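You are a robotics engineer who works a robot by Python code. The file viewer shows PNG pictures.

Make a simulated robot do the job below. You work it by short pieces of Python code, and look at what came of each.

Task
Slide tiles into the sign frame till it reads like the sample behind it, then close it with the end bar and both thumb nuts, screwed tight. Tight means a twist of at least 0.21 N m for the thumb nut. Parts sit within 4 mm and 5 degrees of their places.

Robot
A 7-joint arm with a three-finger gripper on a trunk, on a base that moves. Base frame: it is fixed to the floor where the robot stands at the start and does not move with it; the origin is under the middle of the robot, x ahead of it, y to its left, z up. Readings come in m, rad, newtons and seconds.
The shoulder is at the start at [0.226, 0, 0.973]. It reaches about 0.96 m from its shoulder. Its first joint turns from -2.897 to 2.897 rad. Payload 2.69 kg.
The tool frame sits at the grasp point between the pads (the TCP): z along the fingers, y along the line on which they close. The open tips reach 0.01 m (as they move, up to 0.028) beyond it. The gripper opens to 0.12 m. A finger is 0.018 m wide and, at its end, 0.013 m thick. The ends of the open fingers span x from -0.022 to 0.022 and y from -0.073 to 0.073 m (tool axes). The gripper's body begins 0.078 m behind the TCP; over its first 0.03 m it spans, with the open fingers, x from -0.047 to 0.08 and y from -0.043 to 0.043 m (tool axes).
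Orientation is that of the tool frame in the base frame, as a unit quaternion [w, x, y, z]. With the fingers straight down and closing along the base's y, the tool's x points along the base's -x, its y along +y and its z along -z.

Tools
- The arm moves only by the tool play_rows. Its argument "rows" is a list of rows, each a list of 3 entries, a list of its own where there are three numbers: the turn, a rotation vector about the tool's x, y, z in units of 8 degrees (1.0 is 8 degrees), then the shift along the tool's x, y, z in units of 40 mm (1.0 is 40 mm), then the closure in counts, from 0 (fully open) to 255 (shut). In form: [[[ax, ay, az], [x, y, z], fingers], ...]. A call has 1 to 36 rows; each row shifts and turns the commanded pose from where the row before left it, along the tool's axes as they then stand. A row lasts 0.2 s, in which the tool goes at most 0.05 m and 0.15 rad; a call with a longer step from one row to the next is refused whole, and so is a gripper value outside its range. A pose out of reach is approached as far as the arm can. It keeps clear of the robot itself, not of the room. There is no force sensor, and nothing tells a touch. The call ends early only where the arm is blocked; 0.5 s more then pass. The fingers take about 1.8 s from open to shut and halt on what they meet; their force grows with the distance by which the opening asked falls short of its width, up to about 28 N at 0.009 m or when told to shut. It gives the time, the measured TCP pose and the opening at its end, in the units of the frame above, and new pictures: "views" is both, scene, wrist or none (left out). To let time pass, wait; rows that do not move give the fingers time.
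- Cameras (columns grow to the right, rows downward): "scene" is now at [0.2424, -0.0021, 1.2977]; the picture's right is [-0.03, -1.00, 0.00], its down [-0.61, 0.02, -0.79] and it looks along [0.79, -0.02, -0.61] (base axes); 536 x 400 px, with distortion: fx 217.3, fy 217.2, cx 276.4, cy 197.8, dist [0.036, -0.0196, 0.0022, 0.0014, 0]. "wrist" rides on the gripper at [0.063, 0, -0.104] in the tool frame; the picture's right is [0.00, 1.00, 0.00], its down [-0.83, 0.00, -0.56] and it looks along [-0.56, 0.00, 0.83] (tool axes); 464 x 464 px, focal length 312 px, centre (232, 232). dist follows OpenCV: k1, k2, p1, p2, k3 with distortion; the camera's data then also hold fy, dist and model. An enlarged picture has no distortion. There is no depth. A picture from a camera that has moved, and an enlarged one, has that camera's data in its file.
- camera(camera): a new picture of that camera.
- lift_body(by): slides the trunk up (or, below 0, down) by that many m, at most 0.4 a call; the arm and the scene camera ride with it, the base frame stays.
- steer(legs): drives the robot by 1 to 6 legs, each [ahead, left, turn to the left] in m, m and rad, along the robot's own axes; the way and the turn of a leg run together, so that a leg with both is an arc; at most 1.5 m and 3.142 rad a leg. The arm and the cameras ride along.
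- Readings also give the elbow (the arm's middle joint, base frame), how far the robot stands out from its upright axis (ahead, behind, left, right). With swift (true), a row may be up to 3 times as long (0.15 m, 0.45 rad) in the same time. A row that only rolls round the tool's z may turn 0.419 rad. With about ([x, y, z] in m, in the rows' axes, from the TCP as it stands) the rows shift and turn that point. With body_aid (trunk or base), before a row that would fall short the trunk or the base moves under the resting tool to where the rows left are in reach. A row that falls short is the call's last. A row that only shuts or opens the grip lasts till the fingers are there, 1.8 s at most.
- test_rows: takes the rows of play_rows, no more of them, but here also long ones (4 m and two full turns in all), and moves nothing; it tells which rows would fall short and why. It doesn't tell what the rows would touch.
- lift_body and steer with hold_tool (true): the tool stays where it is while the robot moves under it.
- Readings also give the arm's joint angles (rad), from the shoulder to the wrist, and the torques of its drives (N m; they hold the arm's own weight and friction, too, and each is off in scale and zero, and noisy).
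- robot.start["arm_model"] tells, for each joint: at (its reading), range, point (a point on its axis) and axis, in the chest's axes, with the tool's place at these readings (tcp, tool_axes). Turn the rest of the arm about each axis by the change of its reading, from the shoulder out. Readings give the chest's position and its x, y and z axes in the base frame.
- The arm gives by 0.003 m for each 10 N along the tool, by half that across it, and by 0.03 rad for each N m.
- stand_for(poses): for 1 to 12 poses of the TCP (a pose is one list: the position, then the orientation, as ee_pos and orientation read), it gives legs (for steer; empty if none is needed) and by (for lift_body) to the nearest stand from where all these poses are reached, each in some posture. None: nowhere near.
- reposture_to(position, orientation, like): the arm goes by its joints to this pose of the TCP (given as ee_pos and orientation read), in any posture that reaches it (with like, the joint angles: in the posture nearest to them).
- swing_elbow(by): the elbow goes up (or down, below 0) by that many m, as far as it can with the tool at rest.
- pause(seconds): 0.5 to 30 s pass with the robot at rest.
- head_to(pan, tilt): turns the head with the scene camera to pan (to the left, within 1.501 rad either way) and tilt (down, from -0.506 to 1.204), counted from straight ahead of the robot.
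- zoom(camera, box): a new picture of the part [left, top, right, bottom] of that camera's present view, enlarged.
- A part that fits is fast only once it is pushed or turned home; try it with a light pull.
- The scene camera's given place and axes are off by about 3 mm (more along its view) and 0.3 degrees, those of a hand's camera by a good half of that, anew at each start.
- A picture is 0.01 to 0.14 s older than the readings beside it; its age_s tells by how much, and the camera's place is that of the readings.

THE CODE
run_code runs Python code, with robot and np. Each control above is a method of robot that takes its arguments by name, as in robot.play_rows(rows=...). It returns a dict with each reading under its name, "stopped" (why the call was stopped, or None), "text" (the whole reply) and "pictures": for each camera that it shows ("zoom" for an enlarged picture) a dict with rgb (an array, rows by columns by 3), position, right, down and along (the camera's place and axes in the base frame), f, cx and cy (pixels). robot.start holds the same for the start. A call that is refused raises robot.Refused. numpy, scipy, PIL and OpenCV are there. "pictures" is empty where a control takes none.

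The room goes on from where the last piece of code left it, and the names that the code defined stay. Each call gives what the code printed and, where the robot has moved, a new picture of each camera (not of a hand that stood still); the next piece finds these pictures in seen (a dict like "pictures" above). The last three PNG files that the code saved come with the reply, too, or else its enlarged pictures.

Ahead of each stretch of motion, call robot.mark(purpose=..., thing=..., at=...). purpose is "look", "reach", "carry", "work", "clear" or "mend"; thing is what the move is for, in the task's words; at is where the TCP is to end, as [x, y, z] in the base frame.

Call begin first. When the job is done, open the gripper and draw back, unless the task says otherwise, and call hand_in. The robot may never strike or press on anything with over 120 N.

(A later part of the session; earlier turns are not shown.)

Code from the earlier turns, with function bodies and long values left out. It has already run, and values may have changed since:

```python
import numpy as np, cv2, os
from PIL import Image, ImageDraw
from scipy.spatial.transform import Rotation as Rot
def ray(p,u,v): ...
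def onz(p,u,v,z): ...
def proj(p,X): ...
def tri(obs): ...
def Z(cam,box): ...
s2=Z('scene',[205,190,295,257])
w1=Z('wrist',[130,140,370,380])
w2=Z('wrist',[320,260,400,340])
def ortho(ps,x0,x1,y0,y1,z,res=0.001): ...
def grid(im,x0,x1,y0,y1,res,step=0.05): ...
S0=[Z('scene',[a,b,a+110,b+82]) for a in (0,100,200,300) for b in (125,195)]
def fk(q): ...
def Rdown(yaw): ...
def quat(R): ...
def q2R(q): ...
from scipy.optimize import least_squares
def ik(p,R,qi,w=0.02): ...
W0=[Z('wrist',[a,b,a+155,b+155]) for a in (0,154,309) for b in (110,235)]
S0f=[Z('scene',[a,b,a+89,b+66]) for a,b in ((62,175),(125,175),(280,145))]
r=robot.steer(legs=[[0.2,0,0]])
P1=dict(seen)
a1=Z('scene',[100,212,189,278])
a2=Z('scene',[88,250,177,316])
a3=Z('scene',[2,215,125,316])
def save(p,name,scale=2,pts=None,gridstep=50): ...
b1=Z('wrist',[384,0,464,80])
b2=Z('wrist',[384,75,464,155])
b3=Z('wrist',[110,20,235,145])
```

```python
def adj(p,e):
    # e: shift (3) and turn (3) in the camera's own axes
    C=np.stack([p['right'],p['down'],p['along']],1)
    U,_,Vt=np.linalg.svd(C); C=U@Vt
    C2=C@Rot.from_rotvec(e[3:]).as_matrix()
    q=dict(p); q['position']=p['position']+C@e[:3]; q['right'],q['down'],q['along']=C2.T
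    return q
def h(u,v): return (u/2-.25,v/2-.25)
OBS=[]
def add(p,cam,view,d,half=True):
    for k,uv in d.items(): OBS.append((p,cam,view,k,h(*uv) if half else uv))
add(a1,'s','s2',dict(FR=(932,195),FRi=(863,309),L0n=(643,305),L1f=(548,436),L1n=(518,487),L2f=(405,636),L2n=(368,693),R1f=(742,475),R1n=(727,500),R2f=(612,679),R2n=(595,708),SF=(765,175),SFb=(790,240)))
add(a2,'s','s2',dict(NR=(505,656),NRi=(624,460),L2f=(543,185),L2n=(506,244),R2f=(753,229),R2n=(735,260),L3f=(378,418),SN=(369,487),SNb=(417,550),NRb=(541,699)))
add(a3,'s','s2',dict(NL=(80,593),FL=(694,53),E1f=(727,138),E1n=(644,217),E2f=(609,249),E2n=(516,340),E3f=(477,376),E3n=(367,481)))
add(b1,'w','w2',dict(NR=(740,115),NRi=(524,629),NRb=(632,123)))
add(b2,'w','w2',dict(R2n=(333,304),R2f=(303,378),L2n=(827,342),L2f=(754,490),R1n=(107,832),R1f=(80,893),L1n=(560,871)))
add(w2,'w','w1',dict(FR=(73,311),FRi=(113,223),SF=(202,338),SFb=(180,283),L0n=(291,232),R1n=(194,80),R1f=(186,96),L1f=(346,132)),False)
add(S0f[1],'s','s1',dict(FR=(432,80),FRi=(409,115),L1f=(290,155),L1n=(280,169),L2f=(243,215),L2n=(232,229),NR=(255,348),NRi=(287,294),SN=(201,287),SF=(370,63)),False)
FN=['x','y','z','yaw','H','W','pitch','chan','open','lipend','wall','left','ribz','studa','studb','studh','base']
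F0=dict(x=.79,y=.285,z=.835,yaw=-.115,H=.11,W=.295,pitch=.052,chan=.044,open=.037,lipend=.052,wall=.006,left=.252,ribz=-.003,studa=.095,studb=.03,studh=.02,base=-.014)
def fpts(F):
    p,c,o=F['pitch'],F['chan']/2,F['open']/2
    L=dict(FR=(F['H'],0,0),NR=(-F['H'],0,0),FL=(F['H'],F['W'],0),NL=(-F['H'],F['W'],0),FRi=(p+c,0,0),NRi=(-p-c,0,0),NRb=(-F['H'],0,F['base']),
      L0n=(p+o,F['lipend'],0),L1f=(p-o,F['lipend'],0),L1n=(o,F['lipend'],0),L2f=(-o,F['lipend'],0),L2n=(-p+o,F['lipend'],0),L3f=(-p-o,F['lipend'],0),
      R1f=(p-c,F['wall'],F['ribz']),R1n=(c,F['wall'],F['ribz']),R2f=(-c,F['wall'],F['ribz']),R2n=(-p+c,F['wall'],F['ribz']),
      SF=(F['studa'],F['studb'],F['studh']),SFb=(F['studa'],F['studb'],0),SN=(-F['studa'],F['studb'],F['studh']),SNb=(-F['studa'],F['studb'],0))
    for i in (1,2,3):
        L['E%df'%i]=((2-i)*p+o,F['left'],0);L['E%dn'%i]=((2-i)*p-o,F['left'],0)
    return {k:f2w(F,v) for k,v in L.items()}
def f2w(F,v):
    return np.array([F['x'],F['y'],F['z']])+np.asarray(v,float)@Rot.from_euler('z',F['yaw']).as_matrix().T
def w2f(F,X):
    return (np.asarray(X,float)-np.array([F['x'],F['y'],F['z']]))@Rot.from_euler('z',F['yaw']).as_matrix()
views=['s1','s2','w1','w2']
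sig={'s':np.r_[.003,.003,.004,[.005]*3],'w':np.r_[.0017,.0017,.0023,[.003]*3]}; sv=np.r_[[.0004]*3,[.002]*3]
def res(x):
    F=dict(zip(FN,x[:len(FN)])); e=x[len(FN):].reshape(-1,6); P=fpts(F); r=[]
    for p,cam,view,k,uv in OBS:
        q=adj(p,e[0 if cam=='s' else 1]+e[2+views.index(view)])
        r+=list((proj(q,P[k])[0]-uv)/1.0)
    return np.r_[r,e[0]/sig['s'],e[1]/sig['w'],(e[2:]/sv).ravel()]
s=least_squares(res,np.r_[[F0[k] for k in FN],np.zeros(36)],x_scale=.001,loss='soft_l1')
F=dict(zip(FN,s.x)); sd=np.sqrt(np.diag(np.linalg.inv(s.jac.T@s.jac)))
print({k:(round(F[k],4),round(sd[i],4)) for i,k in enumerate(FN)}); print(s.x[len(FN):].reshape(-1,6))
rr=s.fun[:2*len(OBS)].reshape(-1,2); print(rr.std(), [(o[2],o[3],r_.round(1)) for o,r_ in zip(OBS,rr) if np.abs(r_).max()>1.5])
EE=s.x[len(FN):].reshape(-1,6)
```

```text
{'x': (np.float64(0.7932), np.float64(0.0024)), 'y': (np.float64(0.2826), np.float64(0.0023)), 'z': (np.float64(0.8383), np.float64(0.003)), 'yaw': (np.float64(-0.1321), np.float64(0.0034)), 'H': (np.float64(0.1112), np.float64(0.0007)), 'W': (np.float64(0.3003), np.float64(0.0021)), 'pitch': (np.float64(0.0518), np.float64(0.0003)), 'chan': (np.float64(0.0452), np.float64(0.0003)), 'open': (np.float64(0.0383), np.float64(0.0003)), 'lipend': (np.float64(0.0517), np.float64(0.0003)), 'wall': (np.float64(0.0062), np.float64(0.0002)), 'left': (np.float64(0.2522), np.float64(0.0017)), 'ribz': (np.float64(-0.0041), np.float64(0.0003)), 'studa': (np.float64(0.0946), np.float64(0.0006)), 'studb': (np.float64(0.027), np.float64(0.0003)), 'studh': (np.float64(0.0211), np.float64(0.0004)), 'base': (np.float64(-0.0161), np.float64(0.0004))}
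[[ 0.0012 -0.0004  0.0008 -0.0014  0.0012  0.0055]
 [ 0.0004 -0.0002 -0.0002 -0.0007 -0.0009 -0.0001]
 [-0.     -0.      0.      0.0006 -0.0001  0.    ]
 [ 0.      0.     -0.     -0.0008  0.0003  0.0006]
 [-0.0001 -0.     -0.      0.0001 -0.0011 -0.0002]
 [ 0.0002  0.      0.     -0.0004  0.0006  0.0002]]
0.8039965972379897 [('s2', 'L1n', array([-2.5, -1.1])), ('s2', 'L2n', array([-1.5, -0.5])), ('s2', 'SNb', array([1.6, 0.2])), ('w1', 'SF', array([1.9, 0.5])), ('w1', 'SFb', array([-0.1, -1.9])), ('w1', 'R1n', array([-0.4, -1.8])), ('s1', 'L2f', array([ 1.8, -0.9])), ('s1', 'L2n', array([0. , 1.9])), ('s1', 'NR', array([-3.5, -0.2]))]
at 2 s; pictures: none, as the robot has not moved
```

```python
from scipy.ndimage import map_coordinates, gaussian_filter, gaussian_filter1d
T=dict(w=.034,d=.036,D=.043,hf=.005,ht=.019,c=.001,cf=.002)
def octo(ha,hb,c):
    return np.array([(ha,hb-c),(ha-c,hb),(-ha+c,hb),(-ha,hb-c),(-ha,-hb+c),(-ha+c,-hb),(ha-c,-hb),(ha,-hb+c)])
def tile_verts(T):
    b=octo(T['d']/2,T['w']/2,T['c']); f=octo(T['D']/2,T['w']/2,T['cf'])
    o=lambda P,z:np.c_[P,np.full(8,z)]
    return np.r_[o(b,T['ht']),o(b,T['hf']),o(f,T['hf']),o(f,0)]
TE=[(k+i,k+(i+1)%8) for k in (0,16,24) for i in range(8)]+[(k+i,k+8+i) for k in (0,16) for i in range(8)]
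def place(V,x,y,z,yaw): return V@Rot.from_euler('z',yaw).as_matrix().T+np.array([x,y,z])
def sil_samples(p,V,step=4):
    uv=proj(p,V).astype(np.float32); H=[cv2.convexHull(uv[:16]),cv2.convexHull(uv[16:])]
    ins=lambda q:max(cv2.pointPolygonTest(hh,(float(q[0]),float(q[1])),True) for hh in H)
    S=[]
    for i,j in TE:
        d=uv[j]-uv[i];L=np.linalg.norm(d)
        if L<5: continue
        n=np.array([d[1],-d[0]])/L
        for t in np.linspace(2/L,1-2/L,max(1,int(L/step))):
            q=uv[i]+t*d
            if abs(ins(q))>0.05: continue
            a,b=ins(q+n),ins(q-n)
            if a<-0.7 and b>0: S.append((i,j,q,n))
            elif b<-0.7 and a>0: S.append((i,j,q,-n))
    return S
def chan(p,name='r'):
    if name not in p:
        im=p['rgb'].astype(float)
        p[name]=gaussian_filter(im[...,0] if name=='r' else im.mean(2),0.7)
    return p[name]
def search(img,q,n,R,sign=1,thr=5):
    s=np.arange(-R-1,R+1.01,.25); P=q[None]+s[:,None]*n[None]
    if P.min()<1 or P[:,0].max()>img.shape[1]-2 or P[:,1].max()>img.shape[0]-2: return None
    v=map_coordinates(img,[P[:,1],P[:,0]],order=1); g=gaussian_filter1d(v,2,order=1)*4
    g=g*sign if sign else np.abs(g)
    k=4+np.argmax(g[4:-4])
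    if g[k]<thr or k in (4,len(s)-5): return None
    den=g[k-1]-2*g[k]+g[k+1]; dk=0 if den==0 else .5*(g[k-1]-g[k+1])/den
    return q+(s[k]+dk*.25)*n
def tile_edges(p,V,R):
    img=chan(p);out=[];rgb=p['rgb'].astype(int)
    for i,j,q,n in sil_samples(p,V):
        m=search(img,q,n,R)
        if m is None: continue
        a=np.clip((m-2.5*n).round().astype(int),0,[rgb.shape[1]-1,rgb.shape[0]-1]); b=np.clip((m+2.5*n).round().astype(int),0,[rgb.shape[1]-1,rgb.shape[0]-1])
        ci,co=rgb[a[1],a[0]],rgb[b[1],b[0]]
        if ci[0]>110 or co[2]>165 and co[0]>215 or co[1]>co[0]+4: continue
        out.append((i,j,*m))
    return np.array(out).reshape(-1,4)
def line_res(p,V,E):
    if len(E)==0: return np.zeros(0)
    uv=proj(p,V);A=uv[E[:,0].astype(int)];B=uv[E[:,1].astype(int)];d=B-A;d/=np.linalg.norm(d,axis=1)[:,None]
    m=E[:,2:4]-A
    return m[:,0]*d[:,1]-m[:,1]*d[:,0]
def draw(p,items,scale=2):
    I=Image.fromarray(p['rgb']).resize((p['rgb'].shape[1]*scale,p['rgb'].shape[0]*scale),Image.BICUBIC); d=ImageDraw.Draw(I,'RGBA')
    for V,ED,E in items:
        uv=(proj(p,V)+.5)*scale
        for i,j in ED: d.line([tuple(uv[i]),tuple(uv[j])],fill=(255,0,255,200))
        if E is not None:
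            for e in E: d.ellipse([(e[2]+.5)*scale-1,(e[3]+.5)*scale-1,(e[2]+.5)*scale+1,(e[3]+.5)*scale+1],fill=(0,255,255))
    return I
def zoomat(cam,base,X,size):
    u,v=proj(base,X)[0]; H,W=base['rgb'].shape[:2]; sw,sh=size,size*H/W
    l=int(np.clip(u-sw/2,0,W-sw)); t=int(np.clip(v-sh/2,0,H-sh))
    return Z(cam,[l,t,l+int(sw),t+int(sh)])
ZT=F['z']+F['base']
c1=Z('scene',[215,245,304,311])
es,ew=EE[0],EE[1]
pics=[adj(b3,ew+EE[5]),adj(c1,es+EE[3]),adj(s2,es+EE[2]),adj(w1,ew+EE[4])]
X2=onz(pics[0],*h(716,433),ZT+.019); XD=onz(pics[0],*h(212,392),ZT+.019); print(X2,XD)
TN=list(T); x=np.r_[[T[k] for k in TN],X2[:2],-.17,XD[:2],.1,ZT,np.zeros(8)]
def unpack(x):
    Tt=dict(zip(TN,x[:7])); V=tile_verts(Tt)
    return [place(V,x[7],x[8],x[13],x[9]),place(V,x[10],x[11],x[13],x[12])],[adj(p,np.r_[0,0,0,x[14+2*i:16+2*i],0]) for i,p in enumerate(pics)]
for R_ in (12,8,5,3,3):
    Vs,ps=unpack(x); Es=[[tile_edges(p,V,R_) for V in Vs] for p in ps]
    def f(x):
        Vs,ps=unpack(x)
        return np.concatenate([line_res(p,V,E) for p,EE_ in zip(ps,Es) for V,E in zip(Vs,EE_)]+[x[14:]/.001,[(x[5]-.001)/.0002,(x[6]-.002)/.0005]])
    s=least_squares(f,x,x_scale=.001,loss='soft_l1',f_scale=.5); x=s.x
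print(dict(zip(TN,x[:7].round(5))),x[7:],np.median(np.abs(s.fun)))
Vs,ps=unpack(x)
for i in range(2): draw(ps[i],[(V,TE,E) for V,E in zip(Vs,Es[i])]).save('t%d.png'%i)
```

```text
[0.7413 0.0659 0.8411] [ 0.7362 -0.0042  0.8411]
{'w': np.float64(0.03396), 'd': np.float64(0.03587), 'D': np.float64(0.0439), 'hf': np.float64(0.00472), 'ht': np.float64(0.01785), 'c': np.float64(0.00108), 'cf': np.float64(0.00202)} [ 0.7421  0.0647 -0.1963  0.7375 -0.0063  0.123   0.8199 -0.0004 -0.0005 -0.0011  0.0001 -0.0017  0.0005  0.0002  0.0006] 0.13116447775132212
at 2 s; pictures: t0.png, t1.png
```

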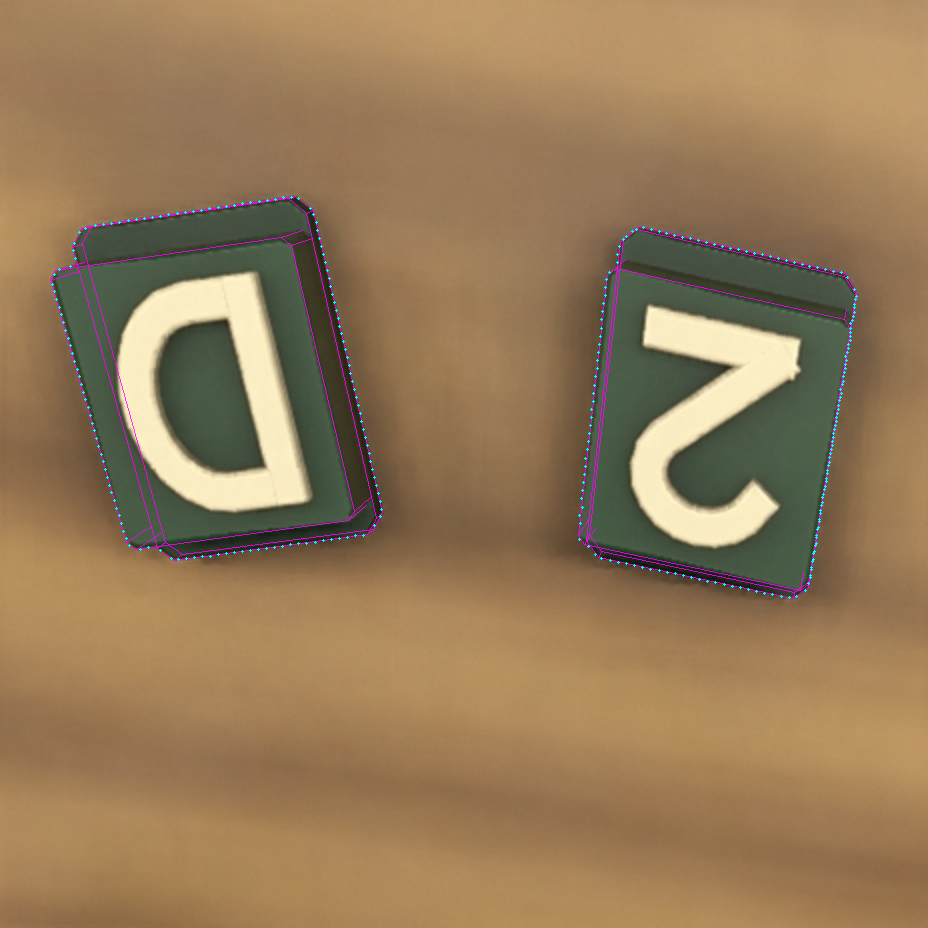

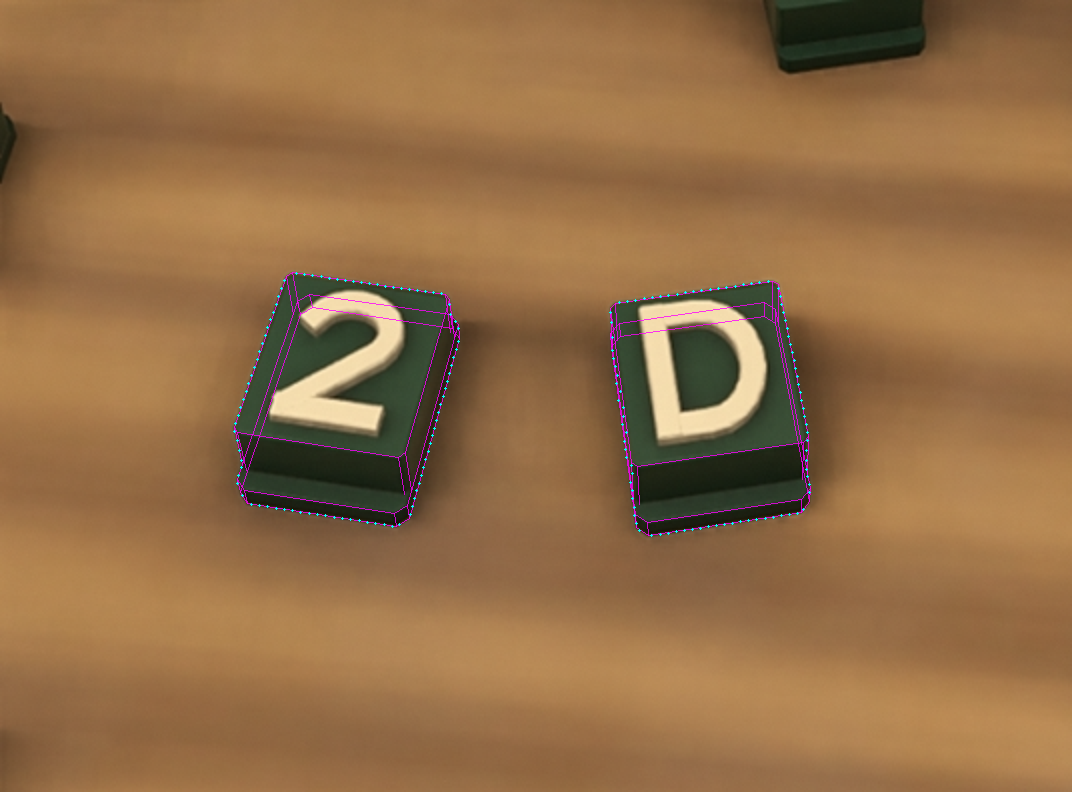

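```python
T=dict(w=.034,d=.036,D=.044,hf=.005,ht=.018,c=.001,cf=.002); TV=tile_verts(T); ZT=0.820
def camrel(rd,p):
    R=q2R(rd['orientation']); C=np.stack([p['right'],p['down'],p['along']],1)
    return R.T@(p['position']-np.array(rd['ee_pos'])), R.T@C
print(camrel(robot.start,robot.start['pictures']['wrist'])); print(camrel(r,P1['wrist']))
print(P1['scene']['position'],P1['scene']['right'],P1['scene']['along'])
def fit_tile(ps,x0,z=None,Rs=(14,9,5,3,2.5)):
    x=np.array(x0,float); z=ZT if z is None else z
    for R_ in Rs:
        V=place(TV,x[0],x[1],z,x[2]); Es=[tile_edges(p,V,R_) for p in ps]
        if sum(map(len,Es))<12: return x,9,Es
        s=least_squares(lambda x:np.concatenate([line_res(p,place(TV,x[0],x[1],z,x[2]),E) for p,E in zip(ps,Es)]),x,x_scale=[.001,.001,.02],loss='soft_l1',f_scale=.5); x=s.x
    return x,np.median(np.abs(s.fun)),Es
G0={'C1':(.85,-.233,-5),'A1':(.66,.145,0),'C2':(.885,-.315,-7),'T':(.768,-.275,-2),'U':(.79,.165,0),'S':(.878,.137,-10),'A2':(.794,-.365,8),'R':(1.09,-.062,3),'D':(.738,-.004,7),'E':(.98,-.22,0),'N':(.98,-.352,0),'5':(1.132,.167,0),'2':(.742,.065,-11),'4':(.849,-.038,7),'7':(1.015,.045,-3),'3':(1.005,-.023,-22),'X1':(.952,.098,-3),'X2':(.736,-.183,-18),'B':(1.113,-.335,35),'L':(1.068,-.41,-5)}
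TL={}
for k,(x,y,a) in G0.items():
    best=None
    for p in S0:
        uv=proj(p,[x,y,.83])[0]; m=min(uv[0],536-uv[0],uv[1],396-uv[1])
        if best is None or m>best[0]: best=(m,p)
    xa,ea,Ea=fit_tile([adj(best[1],es+EE[2])],[x,y,np.radians(a)])
    p=zoomat('scene',P1['scene'],[x,y,.83],89)
    xb,eb,Eb=fit_tile([adj(p,es+EE[3])],xa)
    TL[k]=xa if eb>.3 or len(Eb[0])<50 else xb
    print(k,xa,round(ea,2),len(Ea[0]),'|',xb,round(eb,2),len(Eb[0]))
g=Z('scene',[420,295,509,361])
```

```text
(array([ 0.0621,  0.0007, -0.1042]), array([[ 0.0046, -0.8322, -0.5544],
       [ 1.    ,  0.0029,  0.004 ],
       [-0.0017, -0.5544,  0.8322]]))
(array([ 0.0648, -0.0017, -0.1036]), array([[ 0.0068, -0.8306, -0.5569],
       [ 1.    ,  0.0057,  0.0038],
       [ 0.    , -0.5569,  0.8306]]))
[ 0.4438 -0.0033  1.2977] [-0.0292 -0.9996  0.    ] [ 0.7905 -0.0231 -0.612 ]
C1 [ 0.8525 -0.2339 -0.0915] 0.09 38 | [ 0.851  -0.2337 -0.093 ] 0.21 69
A1 [ 0.6615  0.1453 -0.0608] 0.12 57 | [ 0.6608  0.1452 -0.063 ] 0.09 115
C2 [ 0.8838 -0.3176 -0.2452] 0.1 35 | [ 0.8838 -0.3176 -0.2452] 9 10
T [ 0.7671 -0.2741 -0.1137] 0.08 40 | [ 0.7671 -0.2741 -0.1137] 9 0
U [ 0.7961  0.1638 -0.1082] 0.13 43 | [ 0.795   0.1633 -0.1098] 0.15 85
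S [ 0.8812  0.1351 -0.2326] 0.14 37 | [ 0.8799  0.1346 -0.2352] 0.21 67
A2 [ 0.7934 -0.3664 -0.0336] 0.2 39 | [ 0.7934 -0.3664 -0.0336] 9 0
R [ 1.0919 -0.065   0.0294] 0.19 27 | [ 1.0894 -0.0649  0.034 ] 0.14 42
D [ 0.7394 -0.0061  0.1286] 0.15 43 | [ 0.7382 -0.0063  0.1226] 0.16 91
E [ 0.9785 -0.2221 -0.0746] 0.1 31 | [ 0.9764 -0.2218 -0.0779] 0.14 51
N [ 0.978  -0.3528 -0.2041] 0.13 34 | [ 0.9758 -0.3524 -0.2056] 0.24 46
5 [ 1.1347  0.1637 -0.1837] 0.14 26 | [ 1.1321  0.163  -0.183 ] 0.23 44
2 [ 0.7437  0.065  -0.1915] 0.11 46 | [ 0.7426  0.0648 -0.193 ] 0.1 93
4 [ 0.8486 -0.0381  0.1379] 0.14 40 | [ 0.8474 -0.0383  0.1396] 0.21 72
7 [1.0161 0.04   0.0666] 0.69 18 | [ 1.014   0.0423 -0.1293] 0.12 47
3 [ 1.0056 -0.0258 -0.5268] 0.12 32 | [ 1.0035 -0.0258 -0.5259] 0.22 54
X1 [ 0.9541  0.0958 -0.0964] 0.07 29 | [ 0.9522  0.0954 -0.0943] 0.16 63
X2 [ 0.7363 -0.1841 -0.4438] 0.18 50 | [ 0.7348 -0.1842 -0.4508] 0.36 40
B [ 1.1109 -0.337   0.3497] 0.08 24 | [ 1.1075 -0.3362  0.3487] 0.17 49
L [ 1.0634 -0.4134 -0.3746] 0.16 31 | [ 1.0605 -0.4125 -0.3725] 0.2 51
at 2 s; pictures: 059_zoom.png, 060_zoom.png, 061_zoom.png
```

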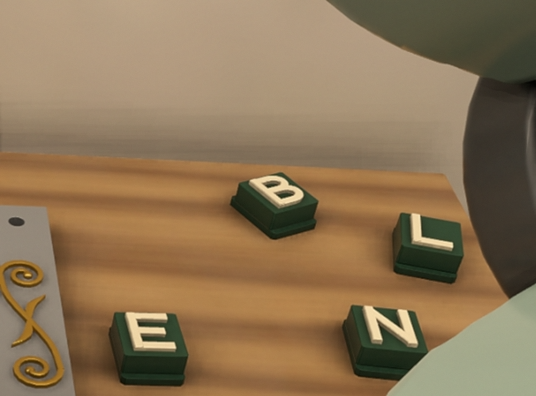

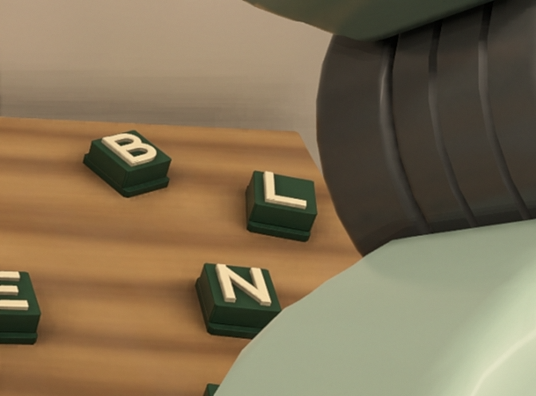

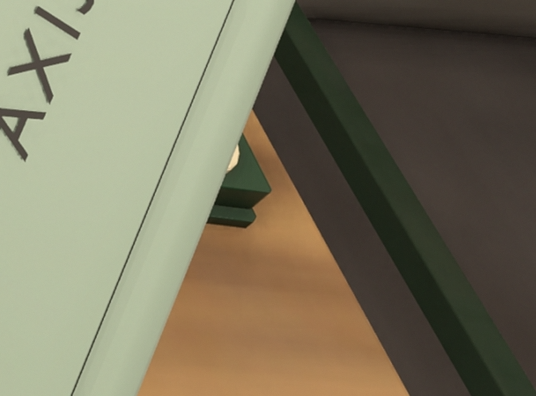

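```python
for rd,P in ((robot.start,robot.start['pictures']),(r,P1)):
    S_,W_=P['scene'],P['wrist']; C=np.stack([S_['right'],S_['down'],S_['along']],1)
    print(W_['position'],W_['right'],W_['down'],W_['along'])
    print('wrist in scene cam',C.T@(W_['position']-S_['position']),'ee in scene cam',C.T@(np.array(rd['ee_pos'])-S_['position']), 'chest', C.T@(np.array(rd['chest position'])-S_['position']))
print(r['pictures']['scene']['position'], b1['position'], a1['position'])
print(onz(adj(g,es),271,190,.838))
print(open('now.json').read()[:1500])
```

```text
[0.493  0.0951 1.202 ] [-0.0046  1.      0.0017] [0.8311 0.0029 0.5561] [ 0.5561  0.004  -0.8311]
wrist in scene cam [-0.1035 -0.0761  0.2548] ee in scene cam [-0.1044 -0.0318  0.3677] chest [0.0012 0.3269 0.1059]
[0.6932 0.0922 1.201 ] [-0.0008  1.     -0.    ] [0.8306 0.0007 0.5569] [ 0.5569  0.0005 -0.8306]
wrist in scene cam [-0.1027 -0.0744  0.2541] ee in scene cam [-0.1059 -0.032   0.3687] chest [0.0015 0.3275 0.1075]
[ 0.4438 -0.0033  1.2977] [0.6932 0.0922 1.201 ] [ 0.4438 -0.0033  1.2977]
[ 0.6176 -0.3732  0.838 ]
{"scene": "pics/033_scene", "wrist": "pics/033_wrist"}
at 2 s; pictures: none, as the robot has not moved
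```

```python
CMD=dict(p=np.array([0.7565,0.0938,1.0977]),R=Rdown(-0.003),yaw=-0.003,g=0.0)
LOG=[]
def cnt(w): return float(np.clip(255*(1-w/0.12),0,255))
def plan(wps,acc=0.55,wmax=0.70,start=None):
    # wps: dicts p, yaw, g, v (speed on the way to it), r (corner radius at it)
    st=start or CMD
    N=[dict(p=np.array(st['p'],float),yaw=st['yaw'],g=st['g'],v=.24,r=0)]
    for w in wps:
        n=dict(N[-1]); n.update(v=.24,r=0); n.update(w); n['p']=np.array(n['p'],float); N.append(n)
    X=[np.r_[n['p'],n['yaw'],n['g']] for n in N]
    S=[X[0]];V=[N[1]['v']]
    for i in range(1,len(N)):
        L=np.linalg.norm(X[i][:3]-X[i-1][:3]); rr=N[i]['r'] if i<len(N)-1 else 0
        if rr>0:
            L2=np.linalg.norm(X[i+1][:3]-X[i][:3]); rem=np.linalg.norm(X[i][:3]-S[-1][:3])
            A=X[i]+(X[i-1]-X[i])*min(rr,rem)/L; B=X[i]+(X[i+1]-X[i])*min(rr/L2,0.5 if N[i+1]['r']>0 else 1)
        else: A=X[i]
        s0=S[-1]
        for t in np.linspace(0,1,61)[1:]: S.append(s0+(A-s0)*t);V.append(N[i]['v'])
        if rr>0:
            for t in np.linspace(0,1,31)[1:]: S.append((1-t)**2*A+2*t*(1-t)*X[i]+t*t*B);V.append(N[i]['v']*(1-t)+N[i+1]['v']*t)
        elif i<len(N)-1: V[-1]=0.01
    S=np.array(S);V=np.array(V); dp=np.linalg.norm(np.diff(S[:,:3],axis=0),axis=1); dy=np.abs(np.diff(S[:,3]))
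    ds=np.maximum(dp,dy*.24/wmax)+1e-9; V[1:]=np.minimum(.24,V[1:]*ds/(dp+1e-9)); V[0]=V[-1]=0.01
    for i in range(1,len(V)): V[i]=min(V[i],np.sqrt(V[i-1]**2+2*acc*ds[i-1]))
    for i in range(len(V)-2,-1,-1): V[i]=min(V[i],np.sqrt(V[i+1]**2+2*acc*ds[i]))
    t=np.r_[0,np.cumsum(2*ds/(V[1:]+V[:-1]))]; n=max(1,int(np.ceil(t[-1]/.2)))
    tt=np.linspace(0,t[-1],n+1)[1:]
    return [np.array([np.interp(a,t,S[:,k]) for k in range(5)]) for a in tt]
def torows(states,start=None):
    st=start or CMD; p,R=st['p'].copy(),st['R'].copy(); rows=[]
    for s in states:
        R2=Rdown(s[3]); 
        rows.append([[float(a) for a in Rot.from_matrix(R.T@R2).as_rotvec()/np.radians(8)],[float(a) for a in R.T@(s[:3]-p)/.04],int(round(s[4]))]); p,R=s[:3].copy(),R2
    return rows
def yawof(R): return np.arctan2(-R[0,1],R[1,1])
def wrap(a): return (a+np.pi)%(2*np.pi)-np.pi
def play(states,views='both',**kw):
    global RD,PIC
    for i in range(0,len(states),36):
        part=states[i:i+36]
        RD=robot.play_rows(rows=torows(part),views=views if i+36>=len(states) else 'none',**kw)
        s=part[-1]; CMD.update(p=s[:3].copy(),yaw=s[3],R=Rdown(s[3]),g=s[4])
        e=Rot.from_matrix(q2R(RD['orientation'])@CMD['R'].T).as_rotvec()
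        LOG.append((dict(CMD),RD))
        print('t',RD['time'],'cmd',CMD['p'],'read-cmd mm',((np.array(RD['ee_pos'])-CMD['p'])*1000).round(1),'rot',e.round(3),'w',RD['gripper_width'],'stopped',RD['stopped'])
        if RD['stopped']: print(RD['text']); raise RuntimeError('stopped')
    if RD['pictures']: PIC=RD['pictures']
    return RD
def hold(g,n=1,st=None):
    s=np.r_[CMD['p'],CMD['yaw'],g] if st is None else np.r_[st[:4],g]
    return [s.copy() for _ in range(n)]
def asstart(s): return dict(p=s[:3].copy(),yaw=s[3],R=Rdown(s[3]),g=s[4])
x,y,a=TL['C1']
st=plan([dict(p=[x,y,0.915],yaw=a-np.pi,g=cnt(.052))]); print(len(st))
print(robot.test_rows(rows=torows(st))['text'])
```

```text
26
every row is in reach
at 2 s; pictures: scene, wrist
```

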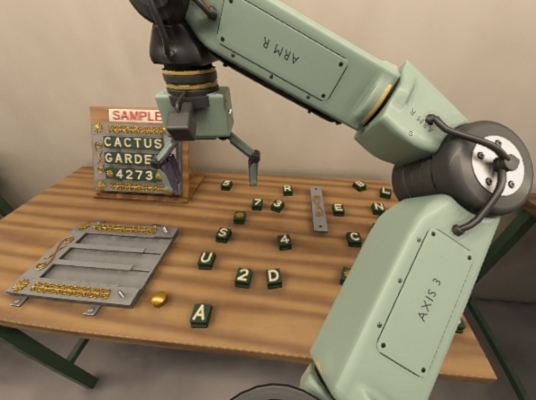

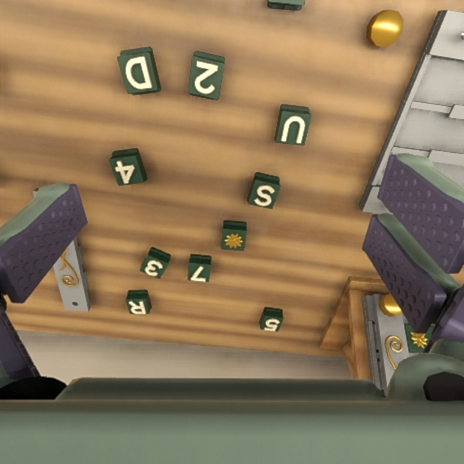

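```python
robot.mark(purpose='reach',thing='tile C',at=[float(x),float(y),0.855])
play(st); print(RD['text'])
```

```text
t 7.8 cmd [ 0.851  -0.2337  0.915 ] read-cmd mm [ 1.2 -2.5  1.5] rot [-0.002  0.002  0.001] w 0.0528 stopped None
time: 7.8
ee_pos: [0.8522, -0.2362, 0.9165]
orientation: [0.001, 0.999, -0.046, -0.001]
gripper_width: 0.0528
joint angles: [1.44, 1.96, -1.426, 1.745, -1.164, 1.639, 0.436]
joint torques: [0.48, 14.83, 8.69, -2.01, 0.06, -0.16, -0.1]
elbow: [0.5041, -0.3255, 1.1148]
joints allow a turn about the tool's z of: [0.175, -3.491]
trunk travel left (down, up): [-0.55, 0.063]
robot x, y, heading: [0.2049, -0.0013, 0.005]
stands out: [0.739, 0.306, 0.306, 0.396]
chest position: [0.3288, -0.0014, 0.9729]
chest axes: [[1.0, -0.004, 0.0], [0.004, 1.0, 0.0], [0.0, 0.0, 1.0]]
head pan, tilt: [-0.024, 0.658]
at 8 s; pictures: scene, wrist
```

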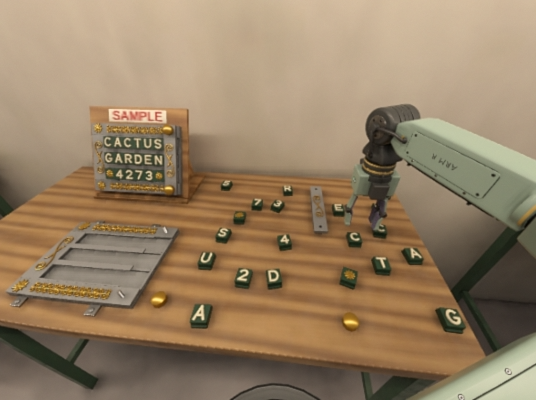

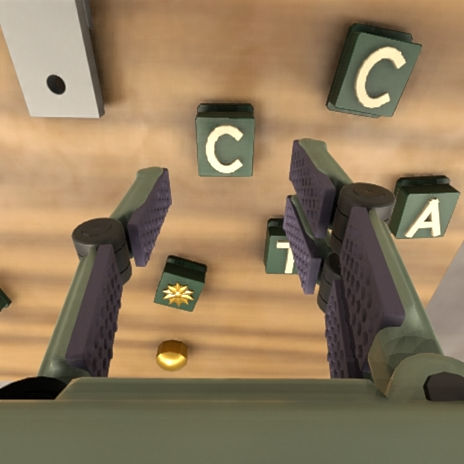

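```python
for a in (3,8,16,-16):
    print(a*8,robot.test_rows(rows=[[[0,0,a],[0,0,0],144]])['text'])
P2=dict(PIC)
d1=Z('scene',[325,180,414,246]); d2=Z('wrist',[110,90,350,330]); d3=Z('scene',[85,100,200,200])
save(d1,'d1.png');save(d2,'d2.png');save(d3,'d3.png',gridstep=0)
```

```text
24 every row is in reach
64 every row is in reach
128 every row is in reach
-128 every row is in reach
at 8 s; pictures: scene, wrist, d1.png, d2.png, d3.png
```

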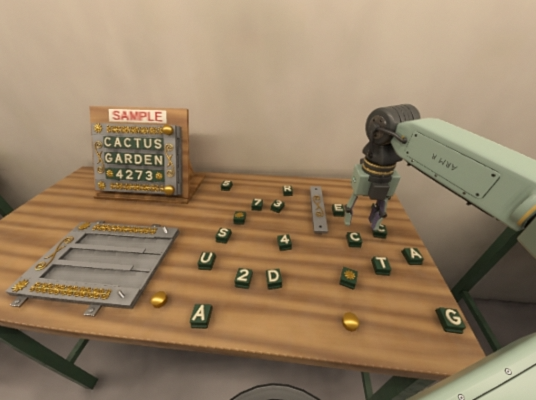

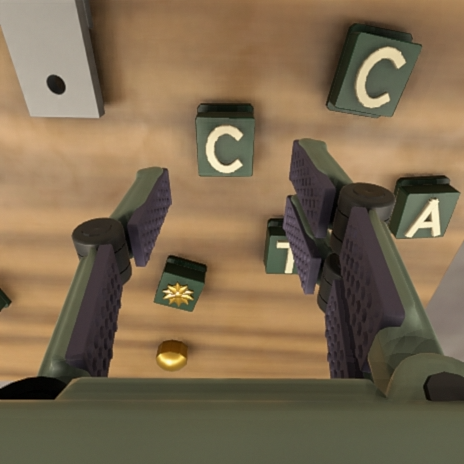

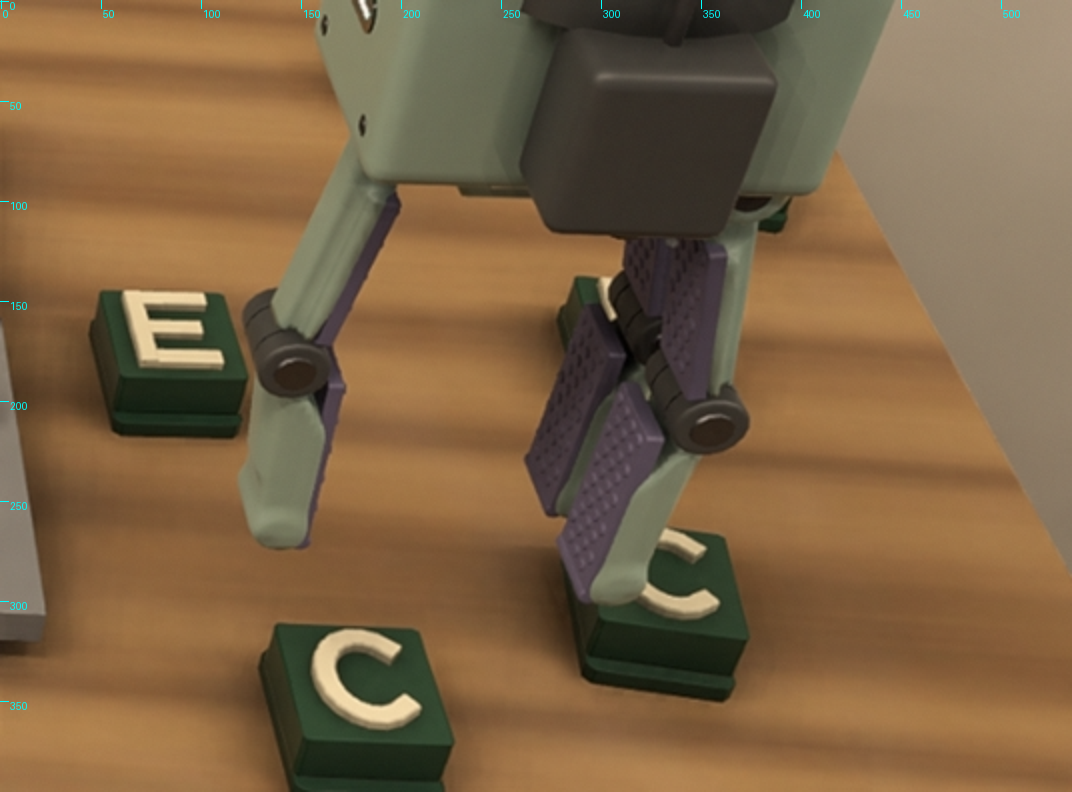

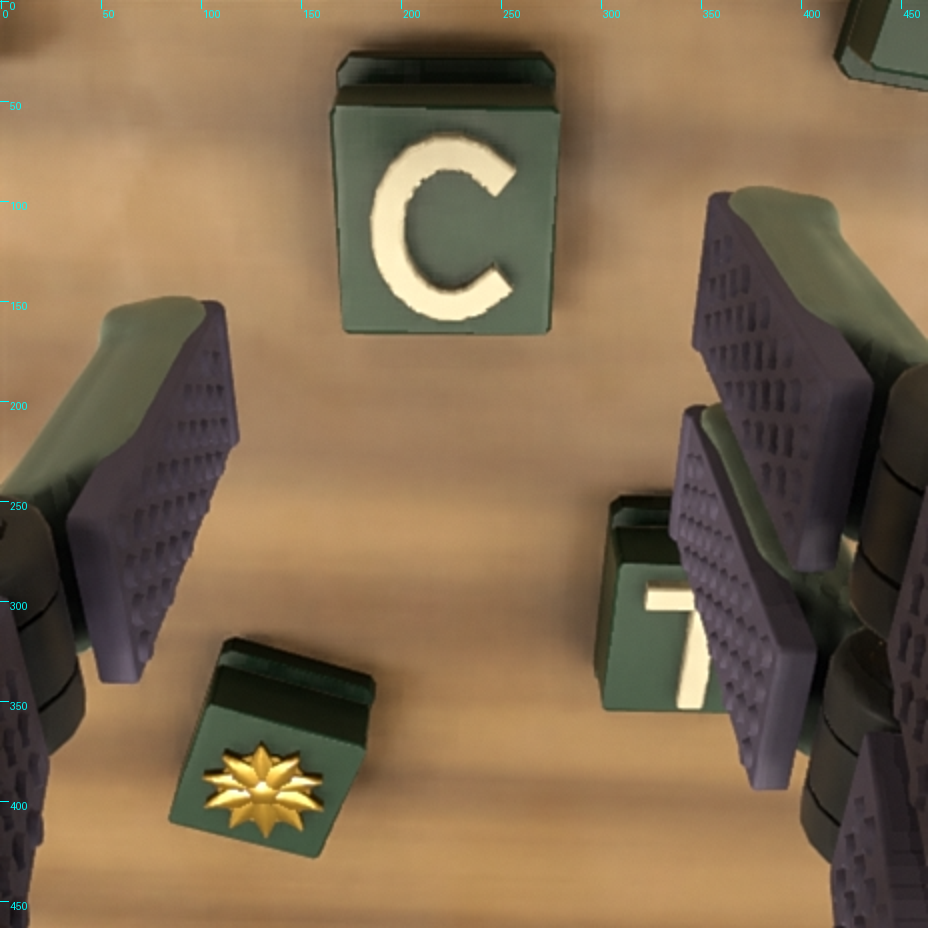

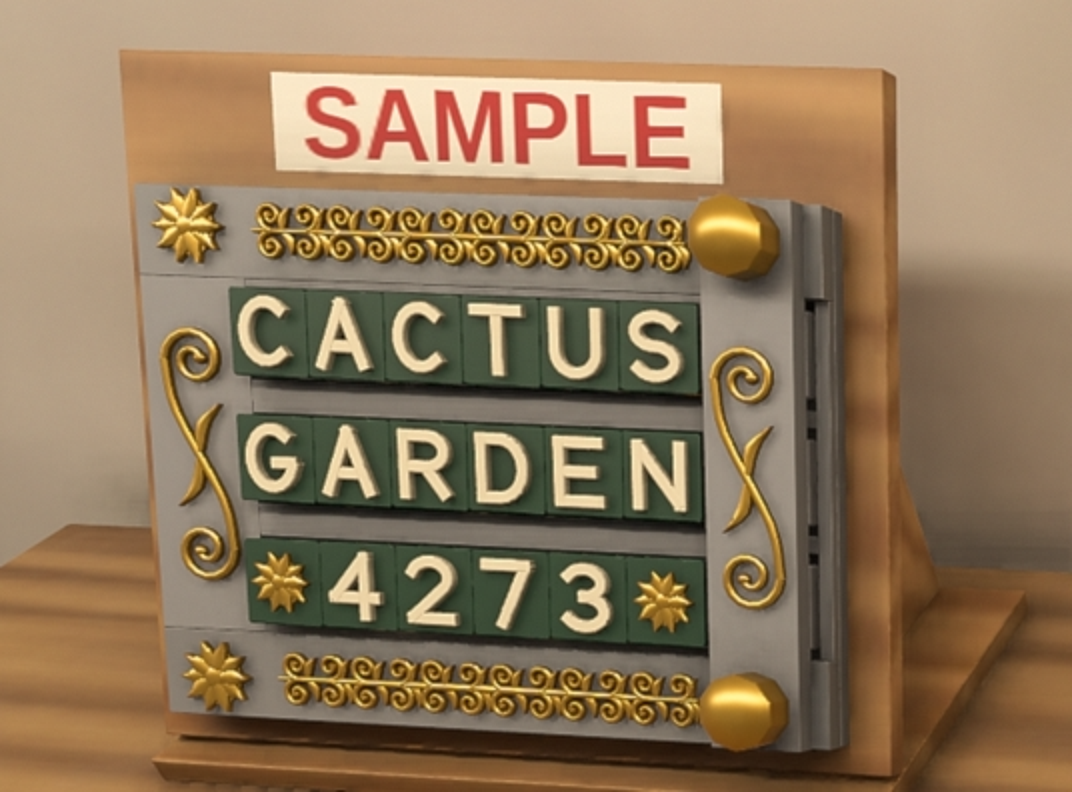

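```python
print(P2['scene']['position'],P2['scene']['right'],P2['scene']['along']); print(camrel(RD,P2['wrist']))
MP=np.array([.063,0,-.104]); ca,sa=0.8312,0.5560
MR=np.array([[0,-ca,-sa],[1,0,0],[0,-sa,ca]]); MR/=np.linalg.norm(MR,axis=0)
def toolguess(rd,pw):
    C=np.stack([pw['right'],pw['down'],pw['along']],1); R1=Rot.from_matrix(C@MR.T); R2=Rot.from_matrix(q2R(rd['orientation']))
    R=Rot.concatenate([R1,R2]).mean().as_matrix()
    return (pw['position']-R1.as_matrix()@MP+np.array(rd['ee_pos']))/2,R
def toolpose(tg,d): return tg[0]+d[:3],Rot.from_rotvec(d[3:]).as_matrix()@tg[1]
def wcam(p,tp,ew):
    q=dict(p); C=tp[1]@MR@Rot.from_rotvec(ew[3:]).as_matrix(); q['position']=tp[0]+tp[1]@(MP+ew[:3]); q['right'],q['down'],q['along']=C.T; return q
TL['G']=np.array([.636,-.355,0.])
SZ={k:zoomat('scene',P2['scene'],[v[0],v[1],.83],89) for k,v in TL.items()}
WZ={k:zoomat('wrist',P2['wrist'],[TL[k][0],TL[k][1],.83],140) for k in ('C1','C2','A2','X2')}
for p in list(SZ.values())+list(WZ.values())+S0+W0+[b3,w1,c1,s2,d2]: chan(p)
for a_ in (-.5,-.25,0,.25,.5):
    print(fit_tile([adj(SZ['G'],es+EE[3])],[.636,-.355,a_],Rs=(25,18,12,8,5,3,3))[:2])
SZ['G']['rgb'].shape; save(SZ['G'],'g.png',1)
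```

```text
[ 0.4442 -0.0033  1.2977] [-0.0292 -0.9996  0.    ] [ 0.7907 -0.0231 -0.6118]
(array([ 0.0635, -0.0013, -0.1031]), array([[ 0.0046, -0.8313, -0.5559],
       [ 0.9999,  0.0032,  0.0034],
       [-0.0011, -0.556 ,  0.8312]]))
(array([ 0.6366, -0.3594, -0.1566]), np.float64(0.23215567849453578))
(array([ 0.6366, -0.3594, -0.1566]), np.float64(0.23215588550247368))
(array([ 0.6366, -0.3594, -0.1566]), np.float64(0.23215573047883709))
(array([ 0.6366, -0.3594, -0.1566]), np.float64(0.2321557104553591))
(array([ 0.6366, -0.3594, -0.1566]), np.float64(0.23215568065227288))
at 8 s; pictures: g.png
```

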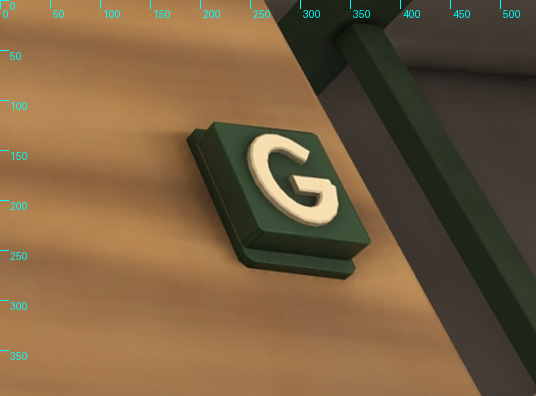

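```python
TL['G']=np.array([.6366,-.3594,-.1566])
import time
# wrist views from stand 2 were only kept for two tiles
WV={'w1':dict(tg=toolguess(robot.start,robot.start['pictures']['wrist']),obs=[(w1,k) for k in ('A1','D','2','U','S','4','X1','7','3')]),
    'w2':dict(tg=toolguess(r,P1['wrist']),obs=[(b3,'D'),(b3,'2')]),
    'w3':dict(tg=toolguess(RD,P2['wrist']),obs=[(p,k) for k,p in WZ.items()])}
def bestS0(k):
    return max(S0,key=lambda p:min(*proj(p,[*TL[k][:2],.83])[0],536-proj(p,[*TL[k][:2],.83])[0][0],396-proj(p,[*TL[k][:2],.83])[0][1]))
SV={'s1':[(bestS0(k),k) for k in TL if k not in ('G','7','A2','X1')],'s3':[(p,k) for k,p in SZ.items() if k not in ('N','L')]}
TK=list(TL)
def unp(x):
    D=dict(es=x[:6],ew=x[6:12],zt=x[12],tip=x[13],ho=x[14],px=x[15],ds1=x[16:22])
    for i,k in enumerate(WV): D[k]=x[22+6*i:28+6*i]
    D['T']={k:x[40+3*i:43+3*i] for i,k in enumerate(TK)}
    return D
def cams(D):
    o=[]
    for k,v in WV.items():
        tp=toolpose(v['tg'],D[k]); o+=[(wcam(p,tp,D['ew']),t) for p,t in v['obs']]
    o+=[(adj(p,D['es']+D['ds1']),t) for p,t in SV['s1']]+[(adj(p,D['es']),t) for p,t in SV['s3']]
    return o
FW=[((1,-1,0),(222,303)),((-1,-1,0),(238,442)),((1,1,1),(711,195)),((-1,1,1),(693,346)),((1,1,-1),(685,408)),((-1,1,-1),(671,535))]
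FS=[((-1,1,-1),(583,600)),((1,1,-1),(557,543)),((-1,1,1),(551,514)),((1,1,1),(525,461)),((-1,-1,0),(310,546))]
def fpt(D,c): return np.array([c[0]*D['px']+c[2]*.013,c[1]*D['ho'],D['tip']])
x=np.r_[es,ew,ZT,.026,.0264,.0085,np.zeros(24),np.concatenate([TL[k] for k in TK])]
t0=time.time()
for R_ in (10,5,3):
    D=unp(x); Es=[tile_edges(p,place(TV,*D['T'][t][:2],D['zt'],D['T'][t][2]),R_) for p,t in cams(D)]
    def f(x):
        D=unp(x); Vs={t:place(TV,*D['T'][t][:2],D['zt'],D['T'][t][2]) for t in TK}
        o=[line_res(p,Vs[t],E)/1.0 for (p,t),E in zip(cams(D),Es)]
        tp=toolpose(WV['w3']['tg'],D['w3']); pw=wcam(d2,tp,D['ew']); psn=adj(d1,D['es'])
        o+=[(proj(pw,tp[0]+tp[1]@fpt(D,c))[0]-h(*uv))/1.0 for c,uv in FW]+[(proj(psn,tp[0]+tp[1]@fpt(D,c))[0]-h(*uv))/1.0 for c,uv in FS]
        o+=[D['es']/sig['s'],D['ew']/sig['w'],D['ds1']/np.r_[[.0005]*3,[.0007]*3]]+[D[k]/np.r_[[.0008]*3,[.0015]*3] for k in WV]
        return np.concatenate(o)
    s=least_squares(f,x,x_scale=.001,loss='soft_l1',max_nfev=8); x=s.x
D=unp(x); sd=np.sqrt(np.diag(np.linalg.inv(s.jac.T@s.jac))); print(time.time()-t0)
for k in D:
    if k!='T': print(k,np.round(D[k],4))
print('sd',sd[:16]); print(s.fun[-58:-36].round(1))
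print([(t,len(E),round(float(np.median(np.abs(line_res(p,place(TV,*D['T'][t][:2],D['zt'],D['T'][t][2]),E)))),2)) for (p,t),E in zip(cams(D),Es) if len(E)])
tp=toolpose(WV['w3']['tg'],D['w3']); print('tool',tp[0],'cmd',CMD['p'],Rot.from_matrix(tp[1]@CMD['R'].T).as_rotvec()); print(D['T'])
```

```text
13.983817100524902
es [ 0.0012 -0.0003  0.0006 -0.0013  0.0013  0.0052]
ew [-0.0001  0.0005 -0.0005 -0.0011 -0.0005 -0.0008]
zt 0.8198
tip 0.0262
ho 0.0265
px 0.0089
ds1 [ 0.      0.0001 -0.0001 -0.     -0.0001  0.0002]
w1 [-0.0001  0.0008  0.      0.0001 -0.0001  0.0006]
w2 [ 0.0002 -0.0004  0.0002 -0.0002 -0.      0.0002]
w3 [-0.0006  0.0002 -0.0001  0.      0.0002 -0.0001]
sd [0.0009 0.0016 0.0013 0.0009 0.0015 0.0011 0.0002 0.0005 0.002  0.0013 0.0014 0.0016 0.002  0.002  0.0004 0.0001]
[ 7.9  1.7  7.7  0.6  0.4 -0.4  0.9  0.   1.5 -0.   1.5 -1.5 -5.7 -0.9 -4.5 -2.  -6.6 -0.5 -4.6 -1.6 -1.6  0.1]
[('A1', 49, 0.46), ('D', 40, 0.17), ('2', 64, 0.16), ('U', 35, 0.18), ('S', 30, 0.44), ('4', 36, 0.32), ('X1', 33, 0.4), ('7', 16, 0.94), ('3', 25, 0.93), ('D', 138, 0.12), ('2', 132, 0.23), ('C1', 38, 0.6), ('C2', 120, 0.13), ('A2', 89, 0.37), ('X2', 59, 0.29), ('C1', 38, 0.11), ('A1', 57, 0.1), ('C2', 35, 0.1), ('T', 40, 0.12), ('U', 43, 0.15), ('S', 37, 0.17), ('R', 27, 0.15), ('D', 44, 0.26), ('E', 33, 0.24), ('N', 34, 0.23), ('5', 26, 0.16), ('2', 46, 0.1), ('4', 40, 0.13), ('3', 32, 0.21), ('X2', 50, 0.17), ('B', 24, 0.37), ('L', 32, 0.7), ('C1', 70, 0.22), ('A1', 117, 0.06), ('C2', 54, 0.15), ('T', 83, 0.08), ('U', 85, 0.09), ('S', 66, 0.18), ('A2', 87, 0.31), ('R', 42, 0.44), ('D', 91, 0.27), ('E', 50, 0.22), ('5', 43, 0.46), ('2', 93, 0.16), ('4', 72, 0.18), ('7', 25, 0.86), ('3', 54, 0.31), ('X1', 63, 0.22), ('X2', 93, 0.2), ('G', 131, 0.14)]
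tool [ 0.8519 -0.2356  0.9159] cmd [ 0.851  -0.2337  0.915 ] [-0.0024  0.0023  0.0032]
{'C1': array([ 0.8516, -0.2339, -0.093 ]), 'A1': array([ 0.661 ,  0.1453, -0.063 ]), 'C2': array([ 0.8831, -0.3177, -0.2452]), 'T': array([ 0.7663, -0.2742, -0.1137]), 'U': array([ 0.7953,  0.1636, -0.1098]), 'S': array([ 0.8804,  0.1348, -0.2352]), 'A2': array([ 0.7927, -0.3666, -0.0336]), 'R': array([ 1.0913, -0.065 ,  0.0294]), 'D': array([ 0.7384, -0.0063,  0.1226]), 'E': array([ 0.9771, -0.222 , -0.0779]), 'N': array([ 0.9778, -0.3529, -0.2041]), '5': array([ 1.134 ,  0.1635, -0.1837]), '2': array([ 0.7431,  0.0649, -0.1931]), '4': array([ 0.8479, -0.0383,  0.1396]), '7': array([1.0158, 0.0403, 0.0666]), '3': array([ 1.0042, -0.0258, -0.5259]), 'X1': array([ 0.9528,  0.0956, -0.0943]), 'X2': array([ 0.7355, -0.1842, -0.4439]), 'B': array([ 1.1108, -0.337 ,  0.3497]), 'L': array([ 1.0608, -0.4126, -0.3725]), 'G': array([ 0.6372, -0.3599, -0.1566])}
at 8 s; pictures: none, as the robot has not moved
```

```python
_proj,_ray=proj,ray
def proj(p,X): return _proj(p,X)-0.5
def ray(p,u,v): return _ray(p,u+.5,v+.5)
x[40+3*TK.index('7'):43+3*TK.index('7')]=[1.0145,.0423,-.129]
x=np.r_[x,0,0]
def fpt(D,c): return np.array([c[0]*D['px']+c[2]*.013,c[1]*D['ho']+x_[-1],D['tip']+(x_[-2] if c[1]<0 else 0)])
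def f(x):
    global x_; x_=x
    D=unp(x); Vs={t:place(TV,*D['T'][t][:2],D['zt'],D['T'][t][2]) for t in TK}
    o=[line_res(p,Vs[t],E)/1.0 for (p,t),E in zip(cams(D),Es)]
    tp=toolpose(WV['w3']['tg'],D['w3']); pw=wcam(d2,tp,D['ew']); psn=adj(d1,D['es'])
    o+=[(proj(pw,tp[0]+tp[1]@fpt(D,c))[0]-h(*uv))/1.0 for c,uv in FW]+[(proj(psn,tp[0]+tp[1]@fpt(D,c))[0]-h(*uv))/1.0 for c,uv in FS]
    o+=[D['es']/sig['s'],D['ew']/sig['w'],D['ds1']/np.r_[[.0005]*3,[.0007]*3]]+[D[k]/np.r_[[.0008]*3,[.0015]*3] for k in WV]+[x[-2:]/.002]
    return np.concatenate(o)
def GN(f,x,n=4,c=1.0,nprior=0):
    for it in range(n):
        r0=f(x); J=np.stack([(f(x+1e-6*np.eye(len(x))[i])-r0)/1e-6 for i in range(len(x))],1); dx=np.zeros(len(x))
        for j in range(8):
            rr=r0+J@dx; w=1/(1+(rr/c)**2) if j else np.ones(len(rr))/np.sqrt(1+(rr/c/4)**2)
            if nprior: w[-nprior:]=1
            A=J.T@(J*w[:,None]); dx=-np.linalg.solve(A+1e-9*np.eye(len(x)),J.T@(w*r0))
        x=x+dx
    return x,f(x),np.sqrt(np.diag(np.linalg.inv(A+1e-9*np.eye(len(x)))))
for R_ in (8,4,3):
    D=unp(x); Es=[tile_edges(p,place(TV,*D['T'][t][:2],D['zt'],D['T'][t][2]),R_) for p,t in cams(D)]
    x,rr,sd=GN(f,x,2,nprior=60)
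D=unp(x)
for k in D:
    if k!='T': print(k,np.round(D[k],4))
print('extra',x[-2:],'sd',sd[:16]); print(rr[-60:-38].round(1))
print([(t,len(E),round(float(np.median(np.abs(line_res(p,place(TV,*D['T'][t][:2],D['zt'],D['T'][t][2]),E)))),2)) for (p,t),E in zip(cams(D),Es) if len(E)])
tp=toolpose(WV['w3']['tg'],D['w3']); print('tool',tp[0],'cmd',CMD['p'],Rot.from_matrix(tp[1]@CMD['R'].T).as_rotvec()); print(D['T'])
```

```text
es [-0.0024 -0.0003 -0.     -0.0001  0.0056  0.0025]
ew [ 0.0002  0.0019  0.0001 -0.0024 -0.0005 -0.006 ]
zt 0.8192
tip 0.0266
ho 0.0274
px 0.009
ds1 [ 0.0001  0.0001 -0.0005 -0.0005 -0.0006  0.0014]
w1 [-0.0004  0.0003 -0.0001 -0.0006  0.0003 -0.0013]
w2 [ 0.0001 -0.0001  0.0001 -0.0008  0.      0.0009]
w3 [ 0.0003 -0.0003 -0.0001 -0.0002  0.0011  0.0009]
extra [-0.0001  0.0005] sd [0.0008 0.0016 0.0013 0.0009 0.0013 0.001  0.0002 0.0006 0.0019 0.0012 0.0013 0.0014 0.0019 0.0019 0.0001 0.0001]
[ 0.3  1.   0.4  0.4  0.9  0.1  1.   1.   1.4  0.4  1.1 -0.8 -2.   0.1 -1.1 -1.1 -3.3  0.7 -1.5 -0.5 -1.4  0.8]
[('A1', 49, 0.11), ('D', 40, 0.12), ('2', 64, 0.17), ('U', 36, 0.13), ('S', 30, 0.13), ('4', 35, 0.16), ('X1', 31, 0.15), ('7', 31, 0.17), ('3', 25, 0.16), ('D', 138, 0.09), ('2', 130, 0.14), ('C1', 54, 0.18), ('C2', 114, 0.14), ('A2', 88, 0.38), ('X2', 142, 0.13), ('C1', 38, 0.07), ('A1', 57, 0.15), ('C2', 36, 0.38), ('T', 40, 0.11), ('U', 43, 0.1), ('S', 37, 0.11), ('R', 27, 0.18), ('D', 44, 0.13), ('E', 33, 0.19), ('N', 34, 0.08), ('5', 26, 0.2), ('2', 46, 0.07), ('4', 41, 0.08), ('3', 31, 0.21), ('X2', 50, 0.12), ('B', 23, 0.06), ('L', 31, 0.06), ('C1', 68, 0.14), ('A1', 114, 0.07), ('C2', 56, 0.59), ('T', 83, 0.18), ('U', 85, 0.09), ('S', 66, 0.1), ('A2', 85, 0.4), ('R', 42, 0.15), ('D', 91, 0.11), ('E', 51, 0.1), ('5', 44, 0.12), ('2', 92, 0.12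), ('4', 71, 0.11), ('7', 45, 0.08), ('3', 55, 0.1), ('X1', 63, 0.08), ('X2', 93, 0.2), ('G', 131, 0.27)]
tool [ 0.8528 -0.2361  0.916 ] cmd [ 0.851  -0.2337  0.915 ] [-0.0026  0.0032  0.0042]
{'C1': array([ 0.8532, -0.2347, -0.09  ]), 'A1': array([ 0.6613,  0.1461, -0.063 ]), 'C2': array([ 0.8842, -0.3192, -0.2392]), 'T': array([ 0.7673, -0.275 , -0.1122]), 'U': array([ 0.7958,  0.1642, -0.11  ]), 'S': array([ 0.8811,  0.1354, -0.235 ]), 'A2': array([ 0.7942, -0.3683, -0.0245]), 'R': array([ 1.0927, -0.0653,  0.0331]), 'D': array([ 0.7392, -0.0057,  0.1251]), 'E': array([ 0.9794, -0.2229, -0.0754]), 'N': array([ 0.9795, -0.3548, -0.2018]), '5': array([ 1.1342,  0.1635, -0.1835]), '2': array([ 0.7436,  0.0656, -0.1941]), '4': array([ 0.849 , -0.038 ,  0.1396]), '7': array([ 1.0161,  0.0428, -0.1316]), '3': array([ 1.006 , -0.0257, -0.5274]), 'X1': array([ 0.9538,  0.0961, -0.0959]), 'X2': array([ 0.7364, -0.1843, -0.4445]), 'B': array([ 1.1129, -0.3391,  0.3532]), 'L': array([ 1.0656, -0.416 , -0.3723]), 'G': array([ 0.6377, -0.3611, -0.1584])}
at 8 s; pictures: none, as the robot has not moved
```

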